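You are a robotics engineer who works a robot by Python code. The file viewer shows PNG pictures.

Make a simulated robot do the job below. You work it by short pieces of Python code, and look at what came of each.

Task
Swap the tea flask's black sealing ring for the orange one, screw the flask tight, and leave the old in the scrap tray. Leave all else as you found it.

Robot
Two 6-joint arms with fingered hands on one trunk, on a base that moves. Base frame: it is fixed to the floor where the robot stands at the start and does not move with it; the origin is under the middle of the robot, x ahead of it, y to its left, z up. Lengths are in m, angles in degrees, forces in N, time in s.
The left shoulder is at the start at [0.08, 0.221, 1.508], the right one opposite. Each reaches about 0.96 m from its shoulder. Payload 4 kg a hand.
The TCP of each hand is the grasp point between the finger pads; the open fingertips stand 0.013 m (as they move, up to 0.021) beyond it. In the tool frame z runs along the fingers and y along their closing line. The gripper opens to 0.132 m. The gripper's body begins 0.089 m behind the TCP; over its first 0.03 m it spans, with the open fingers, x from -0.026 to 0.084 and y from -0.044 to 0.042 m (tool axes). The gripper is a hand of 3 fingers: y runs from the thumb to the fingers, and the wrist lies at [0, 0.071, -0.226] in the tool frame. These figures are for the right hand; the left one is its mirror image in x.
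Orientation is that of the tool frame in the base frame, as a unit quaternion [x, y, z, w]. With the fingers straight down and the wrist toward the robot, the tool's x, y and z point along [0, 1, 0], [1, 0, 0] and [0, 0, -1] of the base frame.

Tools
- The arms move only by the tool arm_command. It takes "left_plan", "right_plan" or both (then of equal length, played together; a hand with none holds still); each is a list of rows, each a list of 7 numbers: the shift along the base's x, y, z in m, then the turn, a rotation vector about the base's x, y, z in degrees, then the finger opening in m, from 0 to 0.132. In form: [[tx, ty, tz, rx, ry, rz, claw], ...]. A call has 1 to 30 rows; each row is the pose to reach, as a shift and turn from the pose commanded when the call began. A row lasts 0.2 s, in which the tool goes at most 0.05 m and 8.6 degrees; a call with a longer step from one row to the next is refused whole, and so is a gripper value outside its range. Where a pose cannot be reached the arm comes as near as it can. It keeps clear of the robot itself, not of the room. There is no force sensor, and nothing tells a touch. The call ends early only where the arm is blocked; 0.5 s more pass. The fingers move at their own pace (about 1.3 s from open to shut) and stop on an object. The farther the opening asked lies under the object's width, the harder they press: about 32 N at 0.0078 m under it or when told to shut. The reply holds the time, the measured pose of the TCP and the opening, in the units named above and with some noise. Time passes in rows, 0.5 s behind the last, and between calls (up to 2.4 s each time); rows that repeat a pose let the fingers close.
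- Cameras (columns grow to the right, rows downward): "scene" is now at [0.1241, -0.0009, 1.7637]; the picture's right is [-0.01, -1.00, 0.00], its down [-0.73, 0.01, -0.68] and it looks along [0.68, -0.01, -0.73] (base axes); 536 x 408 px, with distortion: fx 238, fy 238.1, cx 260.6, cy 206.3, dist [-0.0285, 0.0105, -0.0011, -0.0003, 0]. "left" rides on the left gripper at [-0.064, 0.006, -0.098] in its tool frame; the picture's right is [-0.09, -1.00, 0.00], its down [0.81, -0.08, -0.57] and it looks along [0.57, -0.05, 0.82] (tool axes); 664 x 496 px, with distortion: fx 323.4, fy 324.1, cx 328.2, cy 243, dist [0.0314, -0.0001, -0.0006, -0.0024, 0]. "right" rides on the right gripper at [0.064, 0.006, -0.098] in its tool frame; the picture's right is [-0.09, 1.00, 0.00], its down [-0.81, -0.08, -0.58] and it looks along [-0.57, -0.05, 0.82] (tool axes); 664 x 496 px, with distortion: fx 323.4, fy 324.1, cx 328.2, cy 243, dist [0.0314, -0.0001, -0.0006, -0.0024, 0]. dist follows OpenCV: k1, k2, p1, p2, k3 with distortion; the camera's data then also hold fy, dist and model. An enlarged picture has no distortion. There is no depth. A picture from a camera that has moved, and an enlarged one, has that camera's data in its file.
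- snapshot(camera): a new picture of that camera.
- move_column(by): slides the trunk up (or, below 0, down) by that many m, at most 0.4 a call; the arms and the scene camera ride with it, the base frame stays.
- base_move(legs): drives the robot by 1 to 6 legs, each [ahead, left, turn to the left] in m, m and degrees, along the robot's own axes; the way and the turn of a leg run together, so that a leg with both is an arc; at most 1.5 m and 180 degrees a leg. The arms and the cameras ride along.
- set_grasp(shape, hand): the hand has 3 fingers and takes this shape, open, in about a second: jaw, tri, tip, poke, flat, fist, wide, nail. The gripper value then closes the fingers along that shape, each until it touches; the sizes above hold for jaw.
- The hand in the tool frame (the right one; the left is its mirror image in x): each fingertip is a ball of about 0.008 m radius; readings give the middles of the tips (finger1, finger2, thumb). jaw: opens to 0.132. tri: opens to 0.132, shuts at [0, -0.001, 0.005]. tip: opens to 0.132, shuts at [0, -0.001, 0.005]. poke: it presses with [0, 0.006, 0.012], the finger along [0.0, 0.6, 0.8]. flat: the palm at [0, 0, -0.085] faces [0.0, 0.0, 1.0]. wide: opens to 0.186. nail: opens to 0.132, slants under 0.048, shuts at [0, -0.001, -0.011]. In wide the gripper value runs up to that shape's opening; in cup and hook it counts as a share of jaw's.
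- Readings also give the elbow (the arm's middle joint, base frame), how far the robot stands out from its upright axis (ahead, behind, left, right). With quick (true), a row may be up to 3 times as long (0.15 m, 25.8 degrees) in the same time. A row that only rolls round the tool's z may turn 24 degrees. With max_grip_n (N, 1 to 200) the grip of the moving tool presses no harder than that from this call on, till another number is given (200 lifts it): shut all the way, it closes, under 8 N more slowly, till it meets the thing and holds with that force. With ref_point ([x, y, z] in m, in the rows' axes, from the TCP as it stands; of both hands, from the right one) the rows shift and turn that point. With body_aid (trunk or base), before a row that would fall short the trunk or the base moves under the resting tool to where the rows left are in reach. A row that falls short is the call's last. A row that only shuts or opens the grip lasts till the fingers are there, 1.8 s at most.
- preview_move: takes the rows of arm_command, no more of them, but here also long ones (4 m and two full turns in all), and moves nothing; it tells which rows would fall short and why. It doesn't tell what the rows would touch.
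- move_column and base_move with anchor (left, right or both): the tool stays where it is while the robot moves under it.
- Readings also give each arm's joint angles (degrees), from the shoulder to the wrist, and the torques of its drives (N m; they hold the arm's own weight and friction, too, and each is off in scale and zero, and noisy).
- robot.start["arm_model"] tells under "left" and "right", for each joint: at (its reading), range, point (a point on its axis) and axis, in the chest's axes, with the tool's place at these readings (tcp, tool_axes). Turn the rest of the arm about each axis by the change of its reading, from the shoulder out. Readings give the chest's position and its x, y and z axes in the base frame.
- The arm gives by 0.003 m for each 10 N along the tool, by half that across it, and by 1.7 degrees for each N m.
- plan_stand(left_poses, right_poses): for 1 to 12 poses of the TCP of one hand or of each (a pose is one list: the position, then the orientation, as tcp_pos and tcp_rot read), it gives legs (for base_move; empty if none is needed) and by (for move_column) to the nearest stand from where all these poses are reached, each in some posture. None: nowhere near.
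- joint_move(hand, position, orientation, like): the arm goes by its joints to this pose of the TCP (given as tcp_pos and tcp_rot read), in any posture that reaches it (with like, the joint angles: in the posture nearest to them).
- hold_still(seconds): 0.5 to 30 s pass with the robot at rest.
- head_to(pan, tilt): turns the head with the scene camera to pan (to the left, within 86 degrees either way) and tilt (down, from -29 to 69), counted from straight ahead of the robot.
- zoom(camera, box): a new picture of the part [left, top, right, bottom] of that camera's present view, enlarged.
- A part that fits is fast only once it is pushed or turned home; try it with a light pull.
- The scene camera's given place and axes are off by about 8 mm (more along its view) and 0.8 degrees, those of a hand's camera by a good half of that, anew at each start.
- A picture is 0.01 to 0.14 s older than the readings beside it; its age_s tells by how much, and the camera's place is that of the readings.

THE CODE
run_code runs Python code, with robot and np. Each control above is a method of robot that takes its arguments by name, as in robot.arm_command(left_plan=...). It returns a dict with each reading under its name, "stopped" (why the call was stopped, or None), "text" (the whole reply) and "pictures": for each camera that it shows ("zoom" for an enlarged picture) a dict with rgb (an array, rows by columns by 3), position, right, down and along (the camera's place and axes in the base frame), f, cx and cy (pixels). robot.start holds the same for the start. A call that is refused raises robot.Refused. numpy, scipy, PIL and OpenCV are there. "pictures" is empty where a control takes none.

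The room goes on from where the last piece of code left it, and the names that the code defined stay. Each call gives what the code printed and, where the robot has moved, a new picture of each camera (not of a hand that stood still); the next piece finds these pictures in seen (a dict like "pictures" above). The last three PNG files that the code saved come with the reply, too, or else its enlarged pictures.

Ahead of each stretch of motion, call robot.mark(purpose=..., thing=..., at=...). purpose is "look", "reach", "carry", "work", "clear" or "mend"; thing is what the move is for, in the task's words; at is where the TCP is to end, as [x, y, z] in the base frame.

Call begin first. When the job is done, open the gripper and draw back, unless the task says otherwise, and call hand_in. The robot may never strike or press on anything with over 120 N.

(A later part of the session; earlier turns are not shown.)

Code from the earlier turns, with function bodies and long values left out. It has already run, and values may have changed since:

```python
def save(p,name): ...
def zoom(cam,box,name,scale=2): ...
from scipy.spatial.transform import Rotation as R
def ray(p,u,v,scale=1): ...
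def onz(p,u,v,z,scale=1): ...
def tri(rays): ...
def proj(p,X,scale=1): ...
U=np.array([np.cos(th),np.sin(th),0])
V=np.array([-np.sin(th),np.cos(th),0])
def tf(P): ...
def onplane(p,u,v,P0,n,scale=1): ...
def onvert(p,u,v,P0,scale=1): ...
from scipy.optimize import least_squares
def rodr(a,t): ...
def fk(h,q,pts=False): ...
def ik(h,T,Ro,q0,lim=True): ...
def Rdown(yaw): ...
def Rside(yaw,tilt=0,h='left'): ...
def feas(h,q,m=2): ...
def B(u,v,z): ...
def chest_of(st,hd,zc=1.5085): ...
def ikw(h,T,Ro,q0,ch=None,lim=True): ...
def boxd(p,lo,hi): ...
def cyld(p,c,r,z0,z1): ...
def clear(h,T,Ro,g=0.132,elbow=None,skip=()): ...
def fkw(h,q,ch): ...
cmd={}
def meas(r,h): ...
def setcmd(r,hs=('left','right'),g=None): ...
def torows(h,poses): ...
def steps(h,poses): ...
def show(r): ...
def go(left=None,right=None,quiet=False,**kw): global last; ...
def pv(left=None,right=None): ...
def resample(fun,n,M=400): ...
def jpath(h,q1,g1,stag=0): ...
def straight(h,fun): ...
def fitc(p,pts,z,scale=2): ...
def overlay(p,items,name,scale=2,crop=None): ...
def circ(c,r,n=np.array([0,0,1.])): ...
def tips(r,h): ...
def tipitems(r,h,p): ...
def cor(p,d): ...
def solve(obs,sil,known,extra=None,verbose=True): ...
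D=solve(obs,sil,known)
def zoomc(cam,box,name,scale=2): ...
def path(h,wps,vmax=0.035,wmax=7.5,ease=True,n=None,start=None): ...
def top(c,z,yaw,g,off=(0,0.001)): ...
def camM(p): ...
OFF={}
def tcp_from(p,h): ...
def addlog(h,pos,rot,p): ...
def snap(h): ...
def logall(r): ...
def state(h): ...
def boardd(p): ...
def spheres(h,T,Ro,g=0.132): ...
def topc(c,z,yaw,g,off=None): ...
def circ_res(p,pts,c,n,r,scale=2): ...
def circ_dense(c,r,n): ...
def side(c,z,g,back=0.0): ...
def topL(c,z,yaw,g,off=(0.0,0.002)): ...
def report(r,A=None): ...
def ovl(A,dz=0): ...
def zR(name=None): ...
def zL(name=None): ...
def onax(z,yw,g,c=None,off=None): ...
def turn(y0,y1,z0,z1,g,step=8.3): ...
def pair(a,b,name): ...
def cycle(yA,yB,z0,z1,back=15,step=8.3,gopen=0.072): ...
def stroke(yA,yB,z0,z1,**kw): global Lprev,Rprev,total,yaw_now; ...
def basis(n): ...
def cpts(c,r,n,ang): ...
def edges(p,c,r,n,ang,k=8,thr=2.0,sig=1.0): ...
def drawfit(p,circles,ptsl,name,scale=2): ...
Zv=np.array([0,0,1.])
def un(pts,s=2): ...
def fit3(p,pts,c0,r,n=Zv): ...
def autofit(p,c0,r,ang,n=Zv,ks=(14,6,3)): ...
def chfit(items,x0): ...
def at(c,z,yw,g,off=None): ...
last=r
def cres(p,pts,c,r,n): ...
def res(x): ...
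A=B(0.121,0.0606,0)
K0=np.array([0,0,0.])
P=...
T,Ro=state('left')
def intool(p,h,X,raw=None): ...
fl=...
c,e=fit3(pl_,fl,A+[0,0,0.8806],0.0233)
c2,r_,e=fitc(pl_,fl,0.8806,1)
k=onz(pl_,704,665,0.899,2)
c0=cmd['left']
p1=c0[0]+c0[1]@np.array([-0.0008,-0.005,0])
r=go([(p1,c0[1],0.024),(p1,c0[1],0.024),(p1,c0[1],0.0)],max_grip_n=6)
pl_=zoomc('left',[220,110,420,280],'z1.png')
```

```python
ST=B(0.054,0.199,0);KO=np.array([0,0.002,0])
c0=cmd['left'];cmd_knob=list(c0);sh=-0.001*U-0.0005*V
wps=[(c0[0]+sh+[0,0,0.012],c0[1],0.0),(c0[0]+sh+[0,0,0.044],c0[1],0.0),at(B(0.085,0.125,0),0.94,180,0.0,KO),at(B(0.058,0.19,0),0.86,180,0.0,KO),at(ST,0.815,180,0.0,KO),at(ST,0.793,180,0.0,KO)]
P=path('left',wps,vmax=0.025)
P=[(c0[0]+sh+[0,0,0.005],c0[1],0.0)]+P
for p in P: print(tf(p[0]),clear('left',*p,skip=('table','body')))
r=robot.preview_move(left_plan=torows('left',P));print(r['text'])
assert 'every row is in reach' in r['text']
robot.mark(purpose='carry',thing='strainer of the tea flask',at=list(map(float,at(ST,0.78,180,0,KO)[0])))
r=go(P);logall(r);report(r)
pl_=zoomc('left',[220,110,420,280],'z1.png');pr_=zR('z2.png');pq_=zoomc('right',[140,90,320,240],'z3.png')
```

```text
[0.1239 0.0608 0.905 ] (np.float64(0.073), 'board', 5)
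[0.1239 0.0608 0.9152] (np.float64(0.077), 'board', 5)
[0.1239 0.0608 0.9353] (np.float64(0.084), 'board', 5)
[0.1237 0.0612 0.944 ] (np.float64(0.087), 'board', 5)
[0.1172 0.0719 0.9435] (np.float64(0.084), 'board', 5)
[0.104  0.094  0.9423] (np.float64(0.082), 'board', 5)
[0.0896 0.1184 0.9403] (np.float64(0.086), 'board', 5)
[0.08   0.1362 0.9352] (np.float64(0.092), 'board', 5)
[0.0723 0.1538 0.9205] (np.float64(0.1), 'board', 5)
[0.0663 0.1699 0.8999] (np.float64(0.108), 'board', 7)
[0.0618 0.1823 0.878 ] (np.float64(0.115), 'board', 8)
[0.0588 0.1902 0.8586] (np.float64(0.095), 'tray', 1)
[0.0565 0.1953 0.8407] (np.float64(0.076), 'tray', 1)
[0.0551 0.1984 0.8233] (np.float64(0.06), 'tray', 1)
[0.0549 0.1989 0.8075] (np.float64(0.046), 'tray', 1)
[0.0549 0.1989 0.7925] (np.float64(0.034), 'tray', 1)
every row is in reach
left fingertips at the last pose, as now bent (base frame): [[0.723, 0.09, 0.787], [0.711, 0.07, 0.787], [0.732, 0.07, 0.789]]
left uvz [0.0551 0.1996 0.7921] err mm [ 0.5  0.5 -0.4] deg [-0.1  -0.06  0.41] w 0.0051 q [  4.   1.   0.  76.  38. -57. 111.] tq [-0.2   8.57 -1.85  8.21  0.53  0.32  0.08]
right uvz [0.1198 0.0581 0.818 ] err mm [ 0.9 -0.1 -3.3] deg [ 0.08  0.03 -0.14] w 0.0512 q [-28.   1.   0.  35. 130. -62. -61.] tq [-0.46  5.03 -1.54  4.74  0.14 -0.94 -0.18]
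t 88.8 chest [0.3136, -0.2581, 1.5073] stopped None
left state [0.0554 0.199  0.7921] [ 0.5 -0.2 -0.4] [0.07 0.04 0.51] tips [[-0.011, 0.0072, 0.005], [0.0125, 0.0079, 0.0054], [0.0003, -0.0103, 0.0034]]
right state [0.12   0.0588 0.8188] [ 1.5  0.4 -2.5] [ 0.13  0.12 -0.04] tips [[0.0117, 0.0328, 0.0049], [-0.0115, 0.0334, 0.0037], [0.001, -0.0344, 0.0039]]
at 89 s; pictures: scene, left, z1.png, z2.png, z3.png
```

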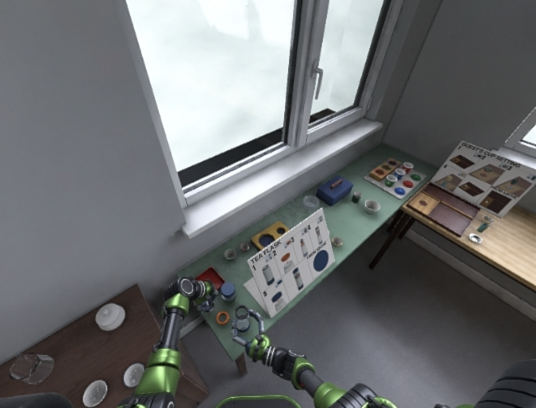

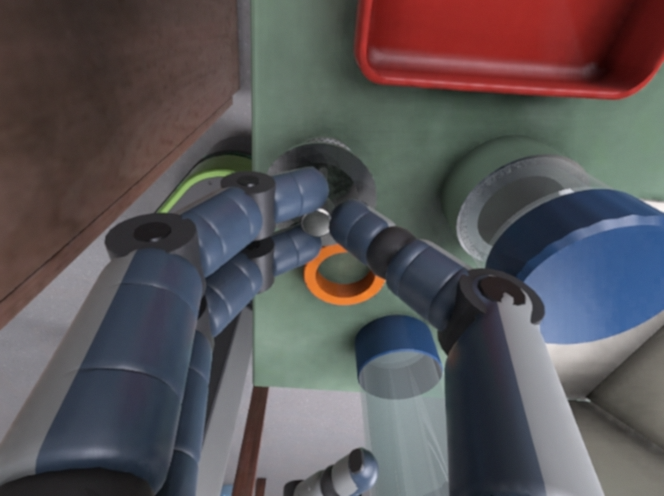

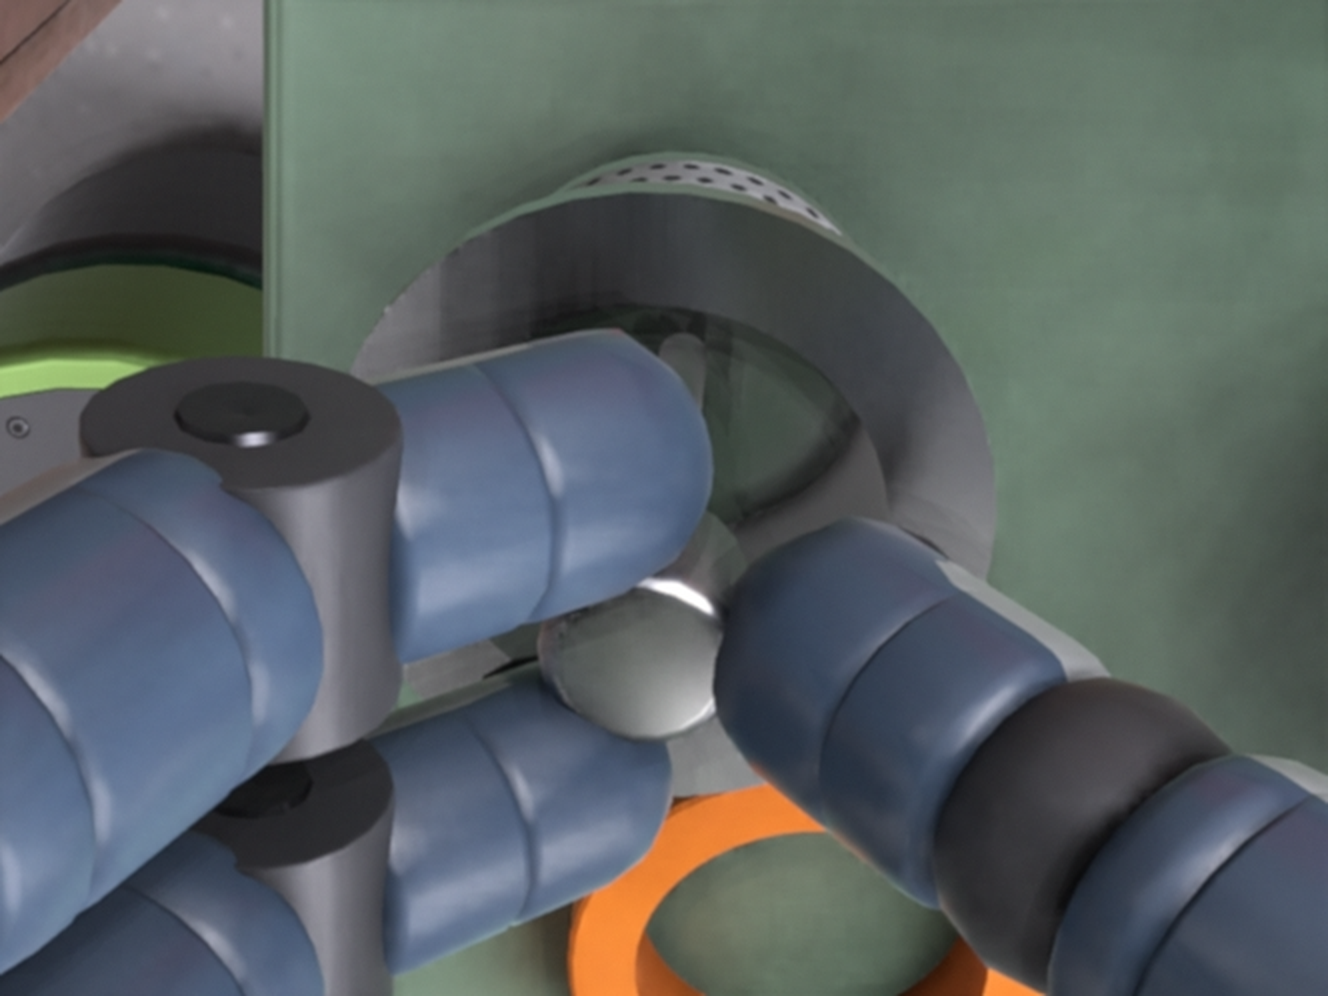

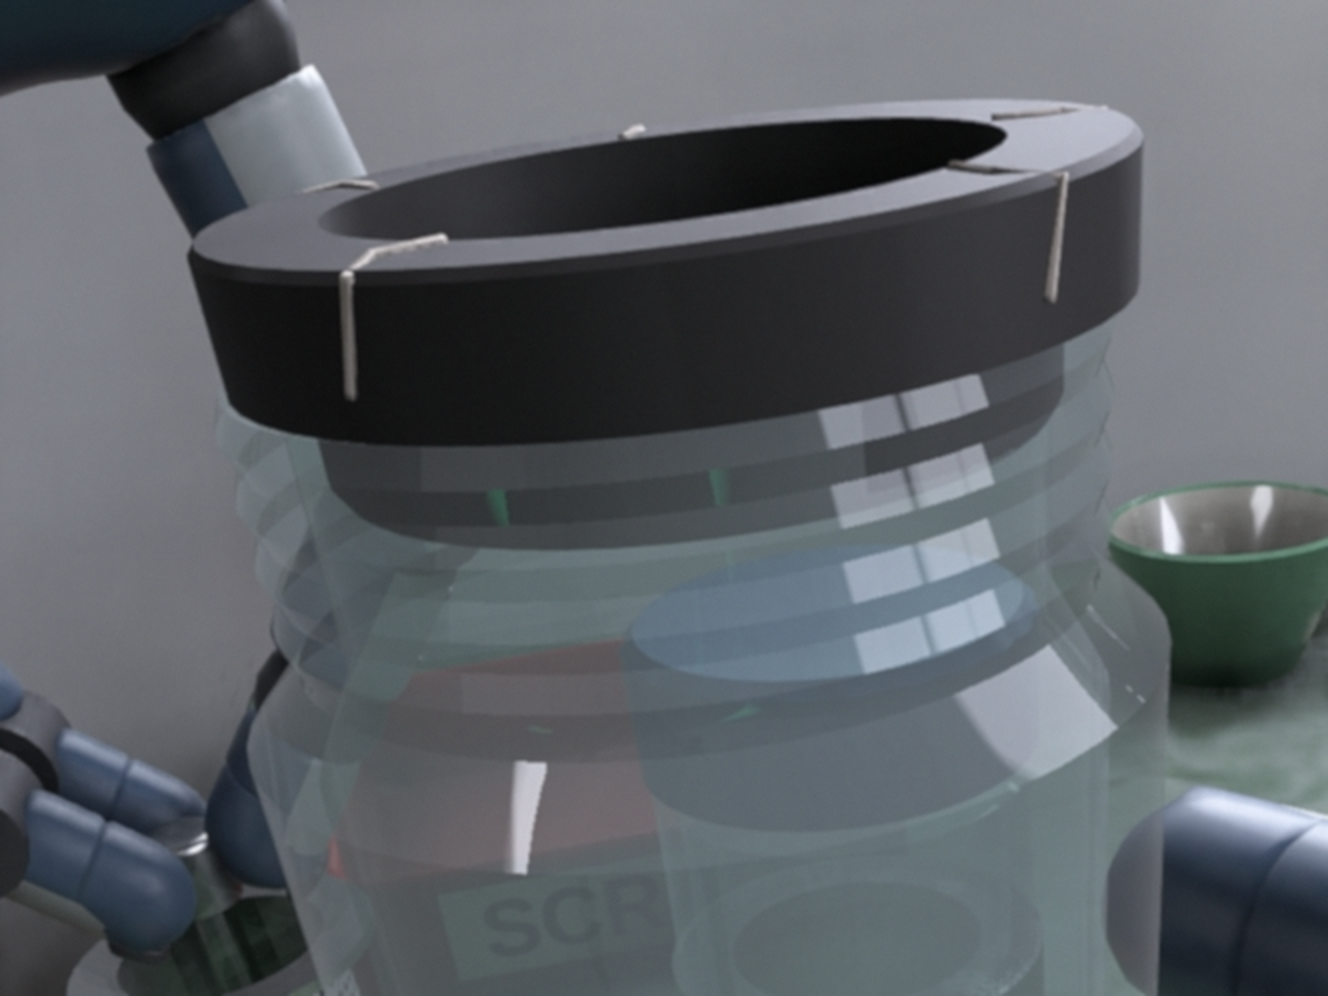

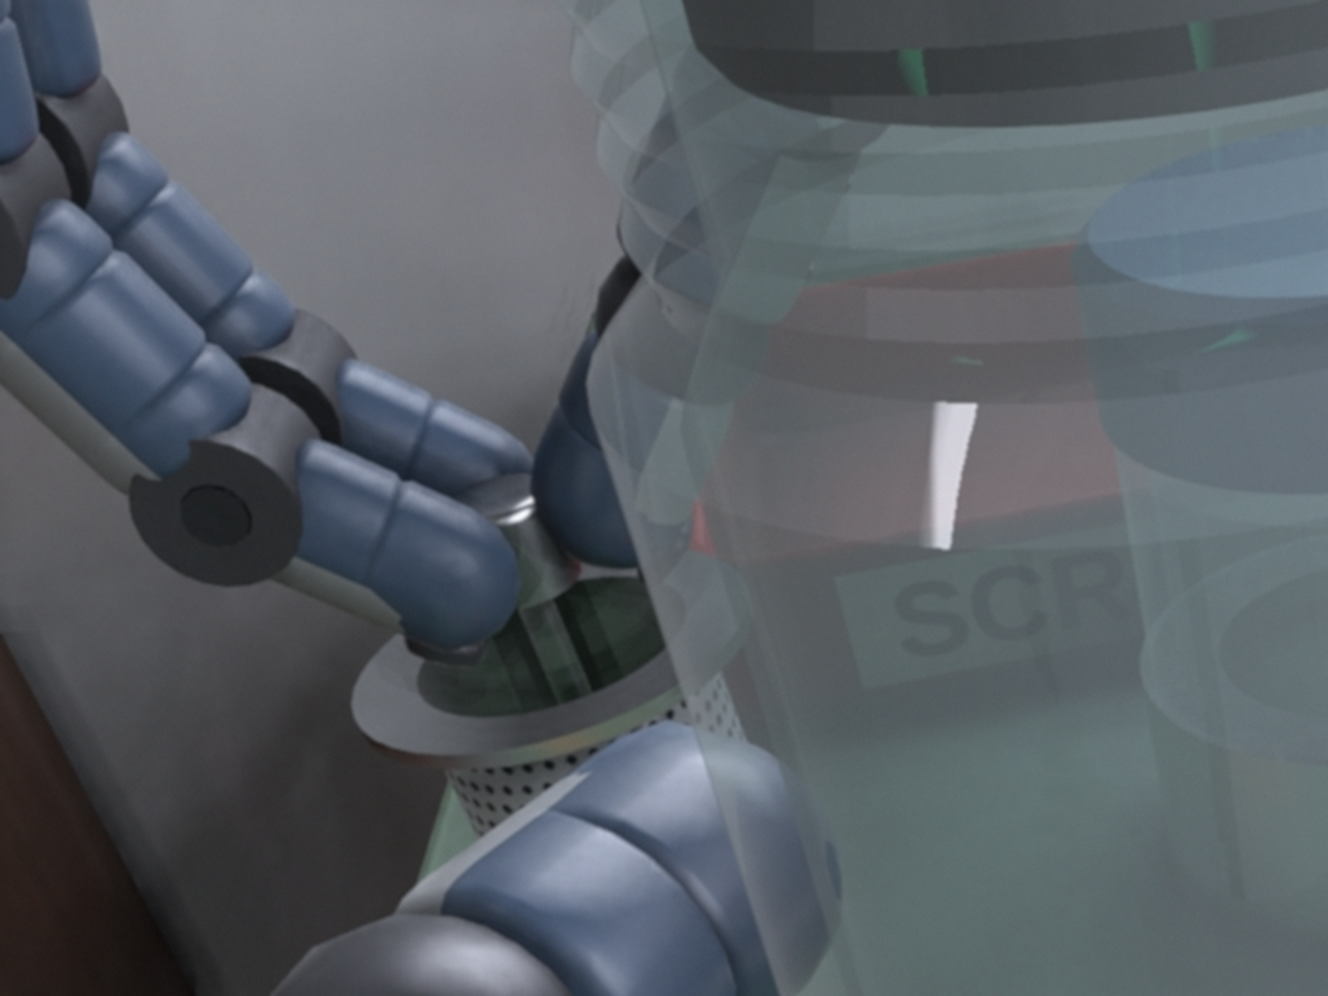

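```python
ringtopf=un([(195,240),(230,262),(340,271),(480,270),(700,246),(900,205),(1040,166),(1120,140),(1135,122),(1100,106),(960,99),(800,110),(640,130),(400,168),(260,205)])
ringin=un([(320,222),(350,235),(480,238),(700,215),(880,180),(980,150),(1007,132),(960,119),(850,119),(640,140),(450,172)])
ringbot=un([(226,398),(250,420),(340,440),(470,445),(680,430),(880,397),(1040,350),(1139,288)])
spig=un([(330,490),(370,520),(460,543),(570,549),(700,541),(850,512),(980,465),(1040,425)])
def res(x):
    b=B(x[0],0.0607,x[1]);n=Zv+x[2]*U+x[3]*V;n/=np.linalg.norm(n)
    return np.r_[cres(pr_,ringtopf,b,x[4],n),cres(pr_,ringin,b,x[5],n),cres(pr_,ringbot,b-n*x[6],x[7],n),cres(pr_,spig,b-n*x[8],x[9],n)]*1000
s=least_squares(res,[0.121,0.8785,0,0,0.0245,0.018,0.007,0.025,0.013,0.02],x_scale=0.001,loss='soft_l1',f_scale=0.3)
print(s.x,np.degrees(s.x[2:4]),np.sqrt((s.fun**2).mean()));RX=s.x;pr_black=pr_
for rr in (0.013,0.0145,0.016):
    s=least_squares(lambda x:cres(pr_,un([(560,805),(650,826),(760,818),(860,790),(920,755)]),B(0.1207,0.0607,x[0]),rr,Zv)*1000,[0.849],x_scale=0.001);print(rr,s.x,s.fun.round(1))
fl=un([(352,372),(400,295),(500,225),(660,191),(800,222),(900,295),(970,385),(996,490),(988,570),(700,796)])
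c,e=fit3(pl_,fl,ST+[0,0,0.772],0.0233);print('flange',tf(c),e,intool(pl_,'left',c))
k=onz(pl_,638,662,0.7915,2);print('knob',tf(k),intool(pl_,'left',k))
pl0=cor(snap('left'),D['left']);print('table edge',tf(onz(pl0,252,50,0.73)),tf(onz(pl0,253,250,0.73)),'tray',tf(onz(pl0,375,85,0.756)))
```

```text
[ 0.1208  0.8785 -0.0082  0.0034  0.0248  0.0182  0.007   0.0252  0.0128  0.0211] [-0.467   0.1942] 0.11644945671523885
0.013 [0.8471] [-0.1 -0.   0.1  0.1 -0.1]
0.0145 [0.848] [ 0.1 -0.2 -0.1  0.   0.2]
0.016 [0.8489] [ 0.2 -0.3 -0.2 -0.   0.4]
flange [0.0544 0.1995 0.7721] 0.14626223490869822 [-0.0005  0.0011  0.02  ]
knob [0.0533 0.2002 0.7915] [-0.0012  0.0021  0.0006]
table edge [0.0212 0.2451 0.73  ] [0.0179 0.1394 0.73  ] tray [0.0716 0.2413 0.756 ]
at 89 s; pictures: none, as the robot has not moved
```

```python
c0=cmd['left'];pdn=c0[0]-[0,0,0.009]
P=[(c0[0]-[0,0,0.005],c0[1],0.0),(pdn,c0[1],0.0),(pdn,c0[1],0.0),(pdn,c0[1],0.03)]
r=go(P);logall(r);report(r)
cmd_st=list(cmd['left']);T_st,R_st=state('left')
pl_st=zoomc('left',[220,110,420,280],'z1.png')
```

```text
left uvz [0.0559 0.1992 0.7838] err mm [ 1.  -0.2  0.3] deg [-0.1  -0.06  0.41] w 0.0296 q [  4.   1.   0.  74.  39. -56. 110.] tq [-0.23  9.19 -1.45  8.64  0.48  0.18  0.19]
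right uvz [0.1197 0.0579 0.818 ] err mm [ 0.8 -0.2 -3.3] deg [ 0.08  0.03 -0.14] w 0.0512 q [-28.   1.   0.  35. 130. -62. -61.] tq [-0.42  4.95 -1.56  4.99  0.13 -0.87 -0.11]
t 90.2 chest [0.3135, -0.2582, 1.5073] stopped None
left state [0.0559 0.2002 0.7839] [1.6 0.6 0.4] [-0.01 -0.    0.42] tips [[-0.0115, 0.023, 0.0043], [0.0122, 0.0232, 0.0054], [-0.0005, -0.0237, 0.0042]]
right state [0.12   0.0588 0.8188] [ 1.5  0.4 -2.5] [ 0.14  0.11 -0.04] tips [[0.0117, 0.0328, 0.0049], [-0.0115, 0.0334, 0.0037], [0.001, -0.0344, 0.0039]]
at 90 s; pictures: scene, left, z1.png
```

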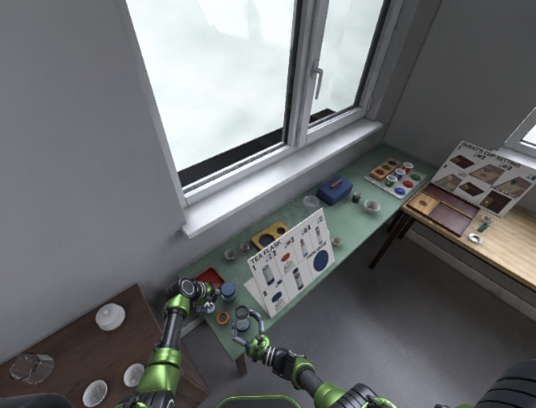

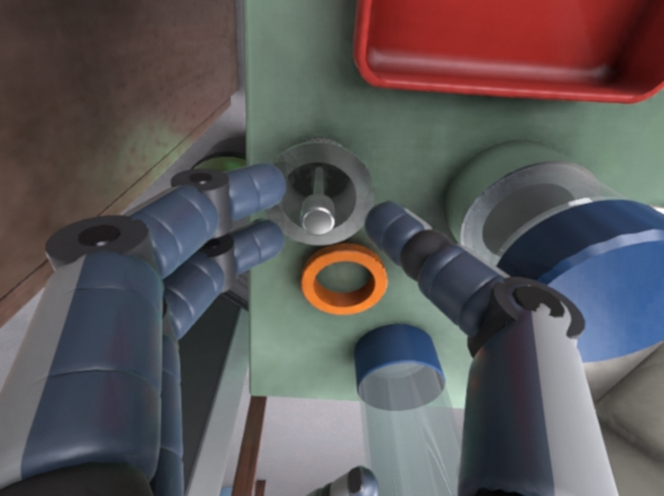

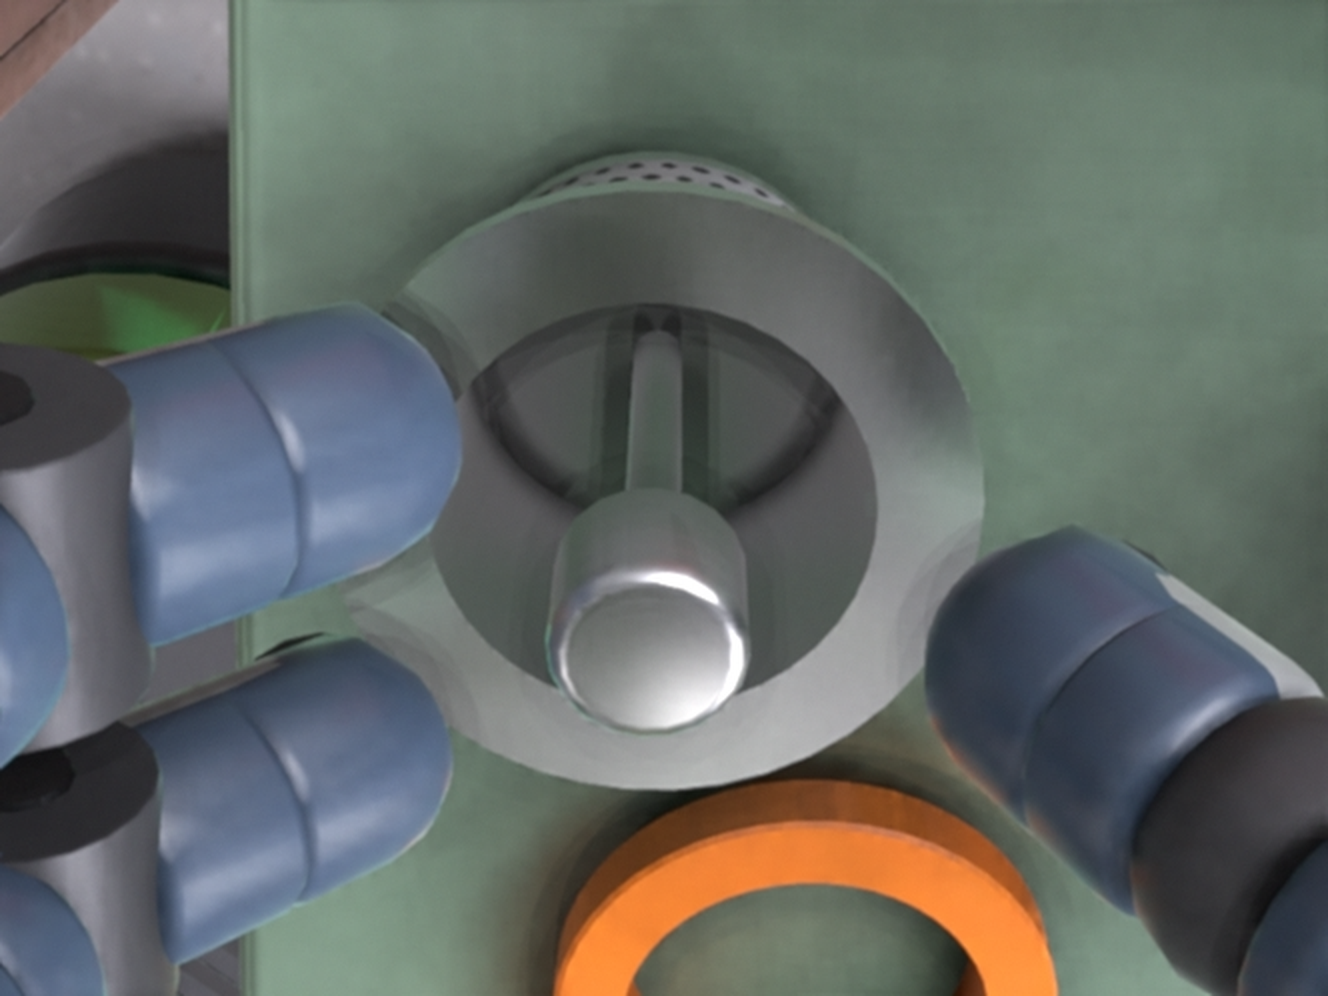

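```python
fl=un([(400,295),(500,222),(650,190),(790,217),(890,285),(960,380),(984,490),(975,565),(890,705),(780,768),(660,790),(540,772),(440,720),(350,608)])
c,e=fit3(pl_st,fl,ST+[0,0,0.763],0.0233);print('strainer flange',tf(c),e,intool(pl_st,'left',c));ST_tool=intool(pl_st,'left',c)
po=zoomc('left',[285,230,405,325],'z3.png')
RG,e,pts=autofit(po,B(0.0728,0.135,0.743),0.0182,np.arange(200,345,6),ks=(12,6,3));print('orange inner',tf(RG),e)
c0=cmd['left'];RO=np.array([0,0.0015,0]);A=B(0.1212,0.0607,0);bL=np.array([0.0005,-0.0003,0.0003])
wps=[(c0[0]+[0,0,0.04],c0[1],0.03),at(B(0.075,0.15,0),0.885,180,0.05,RO),at(B(0.108,0.09,0),0.915,180,0.068,RO),at(A,0.903,180,0.068,RO),at(A,0.8795,180,0.068,RO)]
P=path('left',wps,vmax=0.028)
for p in P: print(tf(p[0]),clear('left',*p,skip=('table',)))
r=robot.preview_move(left_plan=torows('left',P));print(r['text'])
assert 'every row is in reach' in r['text']
robot.mark(purpose='reach',thing='black sealing ring',at=list(map(float,P[-1][0])))
r=go(P,max_grip_n=10);logall(r);report(r)
pl_=zoomc('left',[190,120,450,315],'z1.png');pr_=zoomc('right',[100,0,480,200],'z2.png')
```

```text
strainer flange [0.0545 0.2002 0.7621] 0.08276624499999768 [0.     0.0015 0.0218]
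orange inner [0.0745 0.135  0.7417] 0.01580209280475802
[0.0549 0.1989 0.8008] (np.float64(0.045), 'tray', 1)
[0.0549 0.1989 0.818 ] (np.float64(0.058), 'tray', 1)
[0.0558 0.1965 0.8354] (np.float64(0.074), 'tray', 1)
[0.0606 0.1845 0.8542] (np.float64(0.085), 'body', 5)
[0.0687 0.1654 0.8725] (np.float64(0.069), 'body', 2)
[0.078  0.146  0.8877] (np.float64(0.048), 'body', 2)
[0.0891 0.126  0.9018] (np.float64(0.03), 'body', 2)
[0.1007 0.1054 0.9119] (np.float64(0.023), 'body', 2)
[0.1108 0.0862 0.9145] (np.float64(0.022), 'body', 2)
[0.1201 0.0653 0.908 ] (np.float64(0.016), 'body', 2)
[0.1221 0.0607 0.8975] (np.float64(0.008), 'body', 0)
[0.1221 0.0607 0.8792] (np.float64(0.005), 'body', 1)
every row is in reach
left fingertips at the last pose, as now bent (base frame): [[0.694, -0.055, 0.874], [0.682, -0.075, 0.874], [0.728, -0.09, 0.875]]
left uvz [0.1227 0.0613 0.8797] err mm [0.8 0.2 0.5] deg [-0.1  -0.06  0.41] w 0.0669 q [-20.  -8.   0. 100.  22. -58. 145.] tq [ 0.42  5.88 -2.27  8.89  0.38  0.44  0.08]
right uvz [0.1199 0.0579 0.818 ] err mm [ 0.9 -0.3 -3.3] deg [ 0.19  0.16 -0.17] w 0.0512 q [-28.   1.   0.  35. 130. -62. -61.] tq [-0.42  4.84 -1.38  4.9   0.25 -0.88 -0.17]
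t 93.1 chest [0.3134, -0.2585, 1.5073] stopped None
left state [0.1224 0.0611 0.8802] [0.5 0.2 1. ] [0.11 0.03 0.45] tips [[-0.0116, 0.0411, 0.0051], [0.012, 0.0423, 0.0049], [0.0, -0.0432, 0.0029]]
right state [0.1201 0.0587 0.8188] [ 1.6  0.3 -2.5] [ 0.15  0.13 -0.03] tips [[0.0117, 0.0328, 0.0049], [-0.0115, 0.0334, 0.0037], [0.001, -0.0344, 0.0039]]
at 93 s; pictures: scene, left, z3.png, z1.png, z2.png
```

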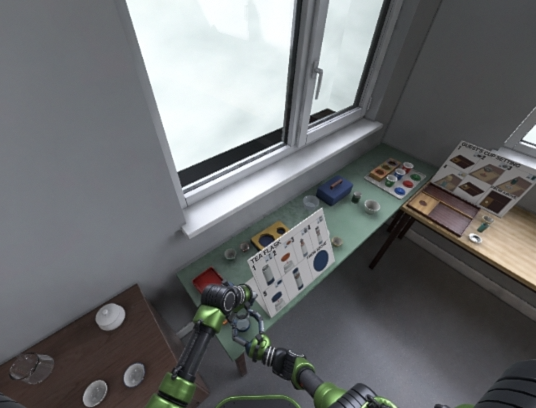

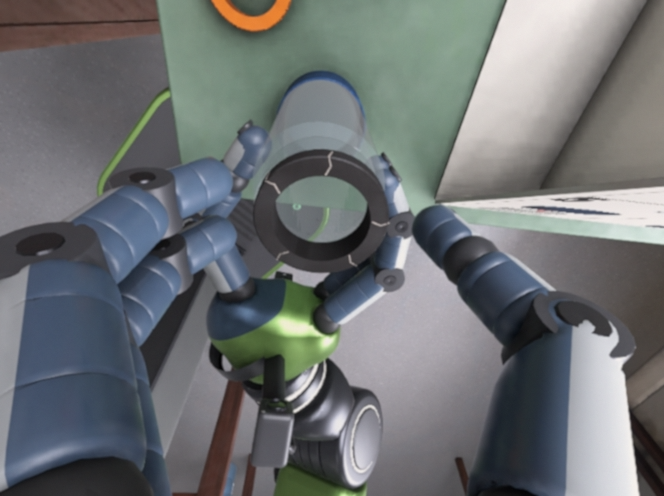

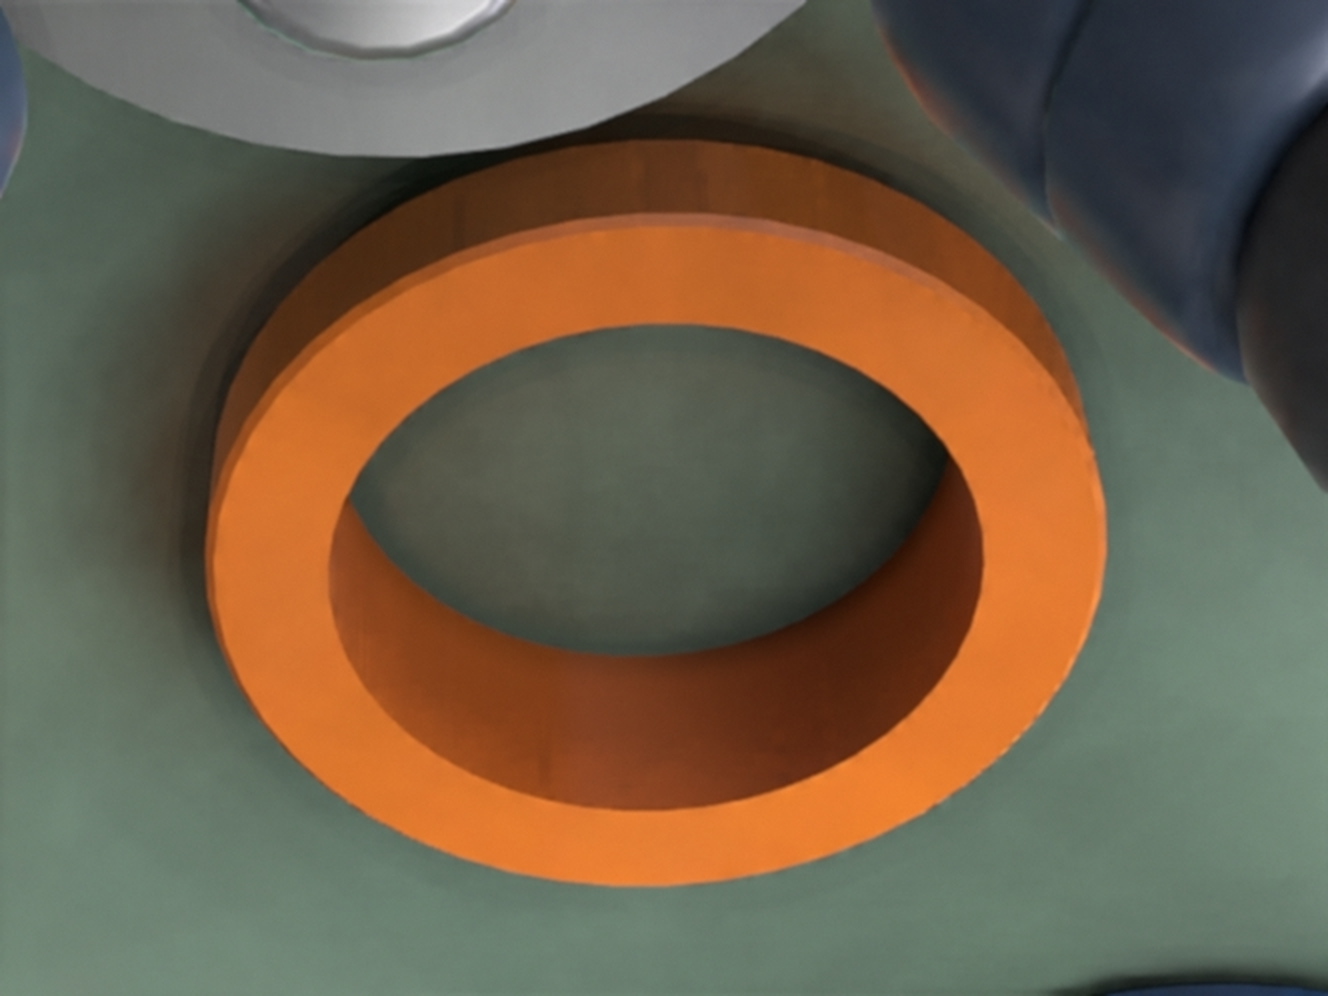

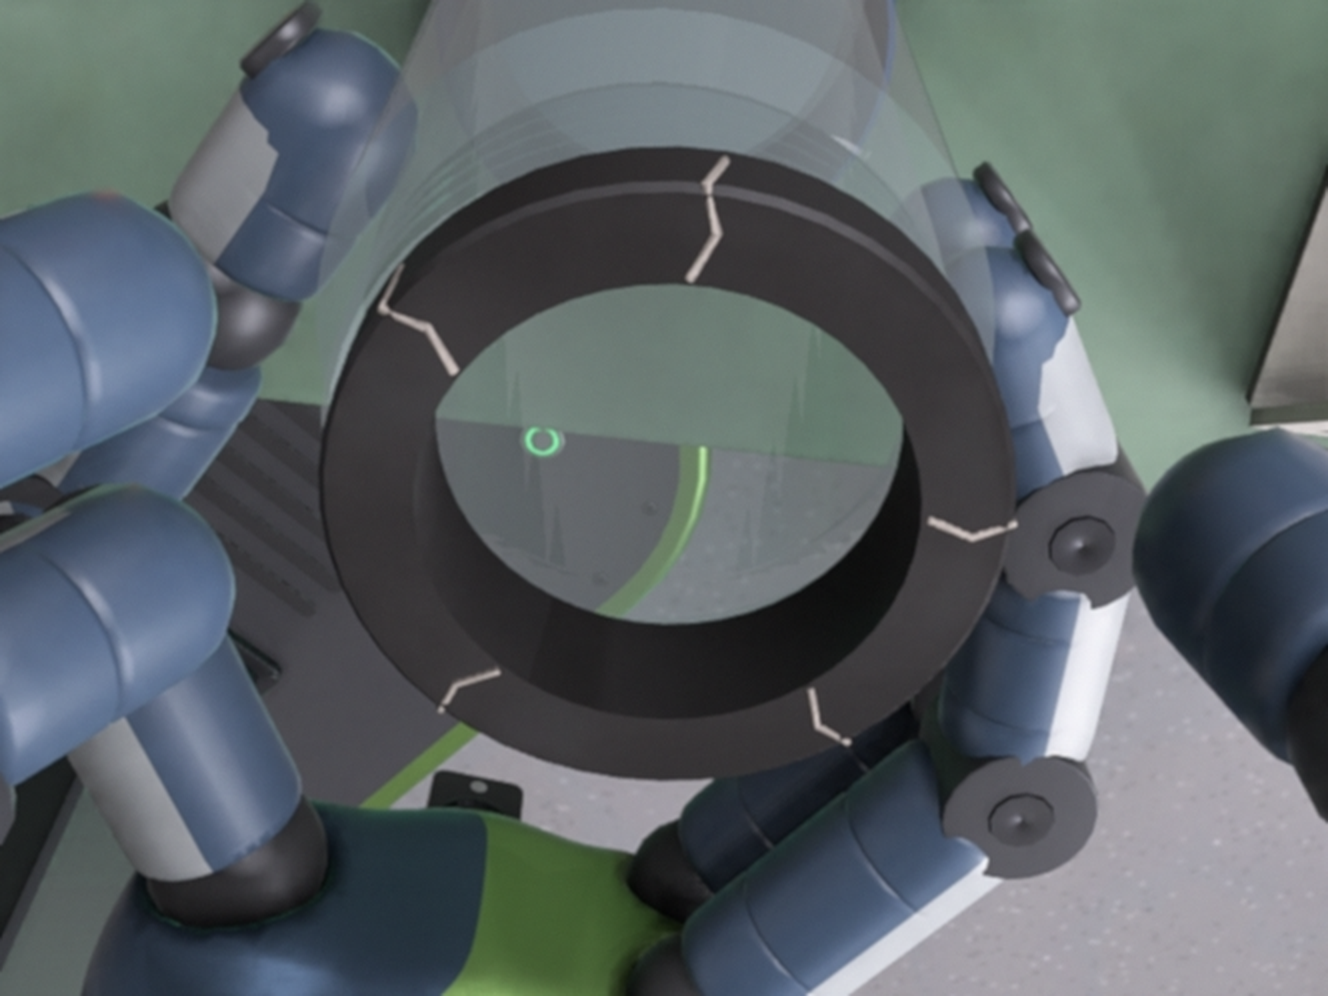

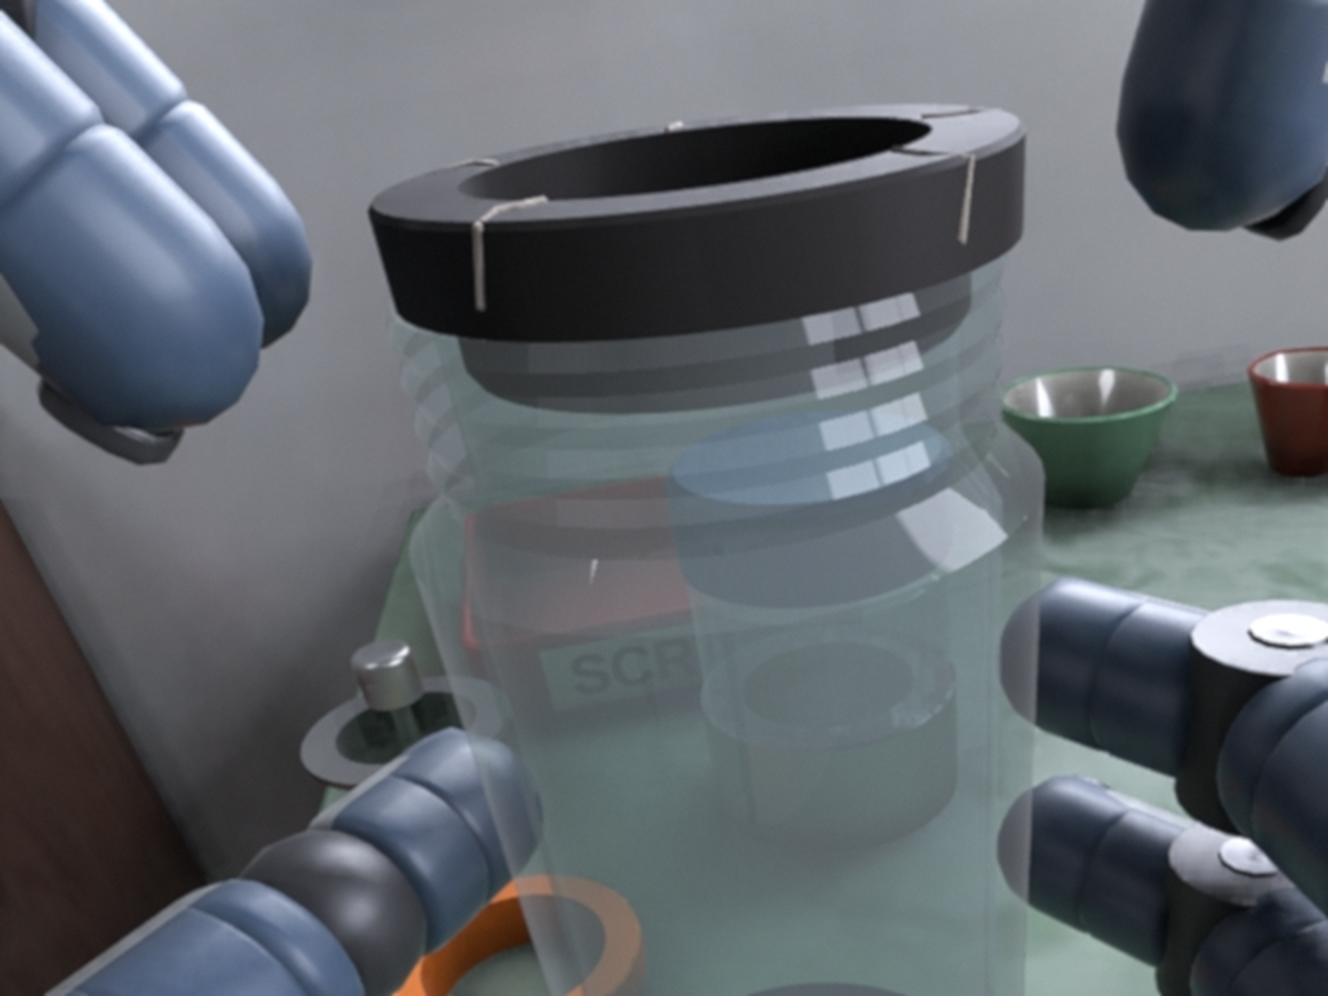

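```python
rin=un([(416,490),(445,395),(520,320),(660,283),(800,315),(885,390),(920,490),(895,605),(810,683),(670,718),(530,688),(445,605)])
c,e=fit3(pl_,rin,A+[0,0,0.8785],0.0182);print('black inner',tf(c),e,intool(pl_,'left',c))
c,r_,e=fitc(pl_,rin,0.8785,1);print(tf(c),r_,e,intool(pl_,'left',c))
rout=un([(321,490),(345,620),(440,715),(560,765),(670,779),(800,757),(930,683),(1000,580),(1015,480)])
c,e=fit3(pl_,rout,A+[0,0,0.878],0.0252);print('black outer',tf(c),e,intool(pl_,'left',c))
oin=un([(329,570),(360,475),(480,368),(665,323),(830,362),(945,455),(984,560),(950,680),(820,775),(650,810),(470,770),(360,680)])
c,e=fit3(po,oin,B(0.073,0.135,0.743),0.0182);print('orange inner',tf(c),e)
c,r_,e=fitc(po,oin,0.743,1);print(tf(c),r_,e)
overlay(pr_,tipitems(last,'left',pr_),'z1.png')
```

```text
black inner [0.1223 0.0613 0.8767] 0.1222499669035605 [-0.0002  0.0001  0.0035]
[0.1222 0.0624 0.8785] 0.017897090337598162 0.0003077481259702655 [-0.0012  0.0002  0.0017]
black outer [0.1222 0.0612 0.8758] 0.3467983613523413 [-0.0001  0.0002  0.0044]
orange inner [0.0747 0.1347 0.7415] 0.15503486090573765
[0.0745 0.1361 0.743 ] 0.018008481579399903 0.00040449959281781134
at 93 s; pictures: z1.png
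```

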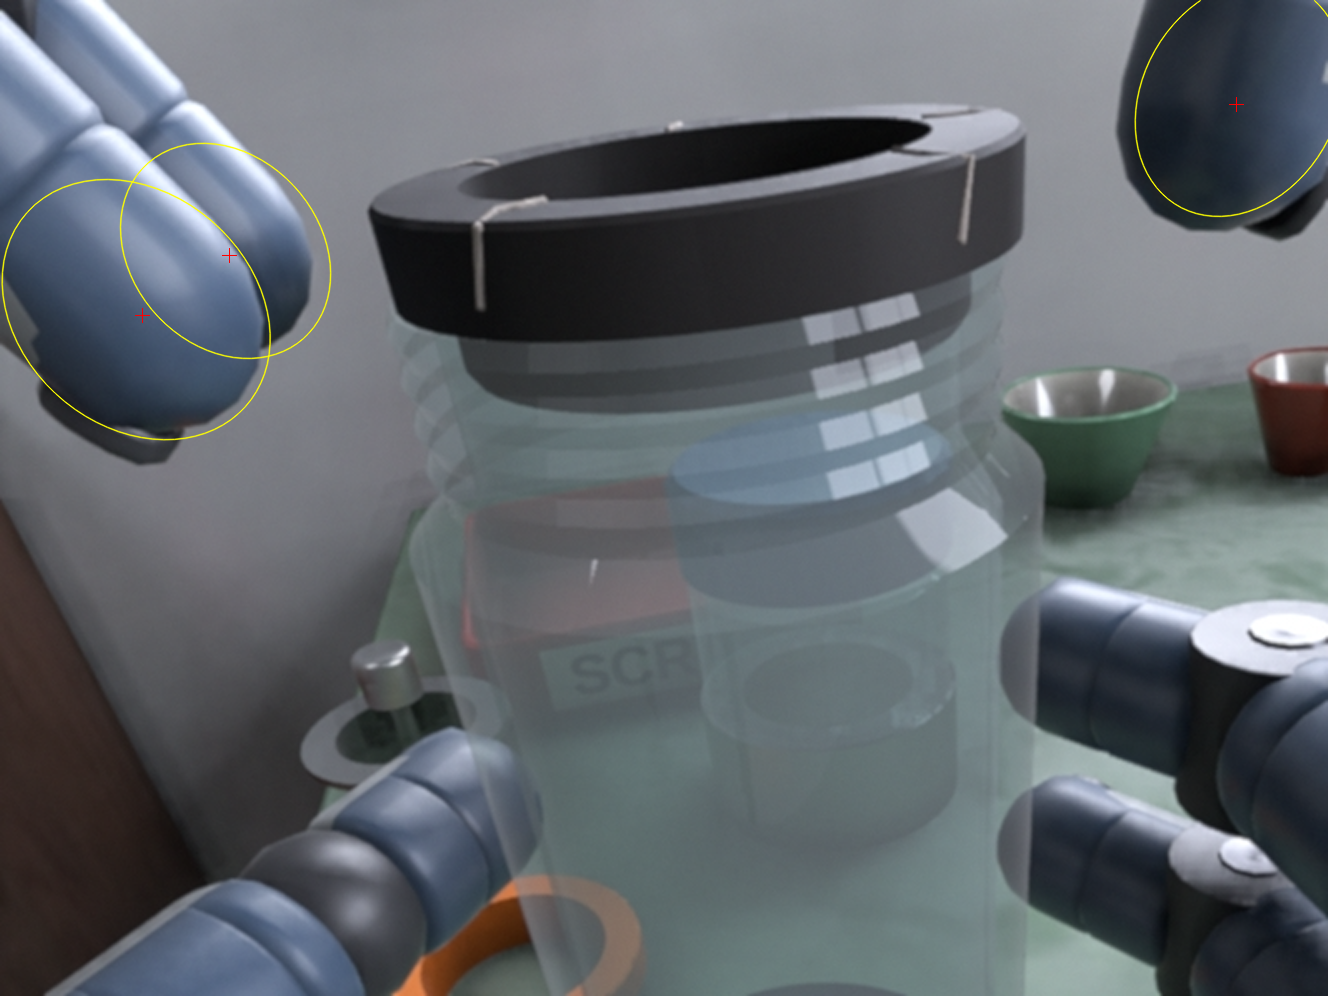

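```python
c0=cmd['left'];p1=c0[0]+c0[1]@np.array([-0.0008,-0.001,0.0012])
r=go([(p1,c0[1],0.06),(p1,c0[1],0.06),(p1,c0[1],0.03)],max_grip_n=10);report(r)
cmd_ring=list(cmd['left']);pl_ring=zoomc('left',[190,120,450,315],'z1.png');pr_ring=zoomc('right',[100,0,480,200],'z2.png')
w=r['left_gripper_width']
if 0.038<w<0.052:
    robot.mark(purpose='work',thing='black sealing ring (pull out)',at=list(map(float,p1+[0,0,0.011])))
    r=go([(p1+[0,0,z],c0[1],0.03) for z in (0.003,0.007,0.011)]);report(r)
    pr_=zoomc('right',[100,0,480,200],'z3.png')
```

```text
left uvz [0.1227 0.0627 0.8784] err mm [0.4 1.3 0.4] deg [-0.1  -0.06  0.41] w 0.0436 q [-20.  -8.   0. 100.  22. -58. 145.] tq [-1.    6.5  -1.79  9.69  0.36  0.57  0.02]
right uvz [0.12   0.0577 0.8181] err mm [ 0.9 -0.5 -3.2] deg [ 0.19  0.16 -0.17] w 0.0511 q [-28.   1.   0.  35. 130. -62. -61.] tq [-0.53  5.14 -1.41  5.1   0.05 -0.95 -0.18]
t 94.6 chest [0.3132, -0.2586, 1.5073] stopped None
left state [0.1227 0.062  0.8797] [-0.1  0.7  1.7] [-0.04  0.04  0.45] tips [[-0.0125, 0.0291, 0.0048], [0.0118, 0.0309, 0.0049], [0.0007, -0.0293, 0.0025]]
right state [0.1201 0.0585 0.8188] [ 1.5  0.1 -2.5] [ 0.19  0.16 -0.04] tips [[0.0122, 0.0334, 0.0057], [-0.0115, 0.0334, 0.0037], [0.0003, -0.0333, 0.0041]]
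left uvz [0.1229 0.0616 0.8899] err mm [-0.1  0.3  0.9] deg [-0.04 -0.16  0.41] w 0.0436 q [-20.  -8.   0. 102.  21. -59. 146.] tq [ 0.68  6.29 -2.01  9.3   0.32  0.33  0.07]
right uvz [0.1199 0.0578 0.818 ] err mm [ 0.8 -0.4 -3.3] deg [ 0.19  0.16 -0.17] w 0.0511 q [-28.   1.   0.  35. 130. -62. -61.] tq [-0.33  5.12 -1.48  5.11  0.24 -0.91 -0.17]
t 95.7 chest [0.3132, -0.2586, 1.5073] stopped None
left state [0.1247 0.0624 0.8891] [ 1.8 -0.   0.1] [-0.05 -0.01  0.49] tips [[-0.0125, 0.0291, 0.0048], [0.012, 0.0295, 0.0048], [-0.0007, -0.0285, 0.0043]]
right state [0.1201 0.0585 0.8188] [ 1.4  0.1 -2.5] [ 0.16  0.13 -0.03] tips [[0.0122, 0.0334, 0.0057], [-0.0115, 0.0334, 0.0037], [0.0005, -0.0342, 0.0039]]
at 96 s; pictures: scene, left, z1.png, z2.png, z3.png
```

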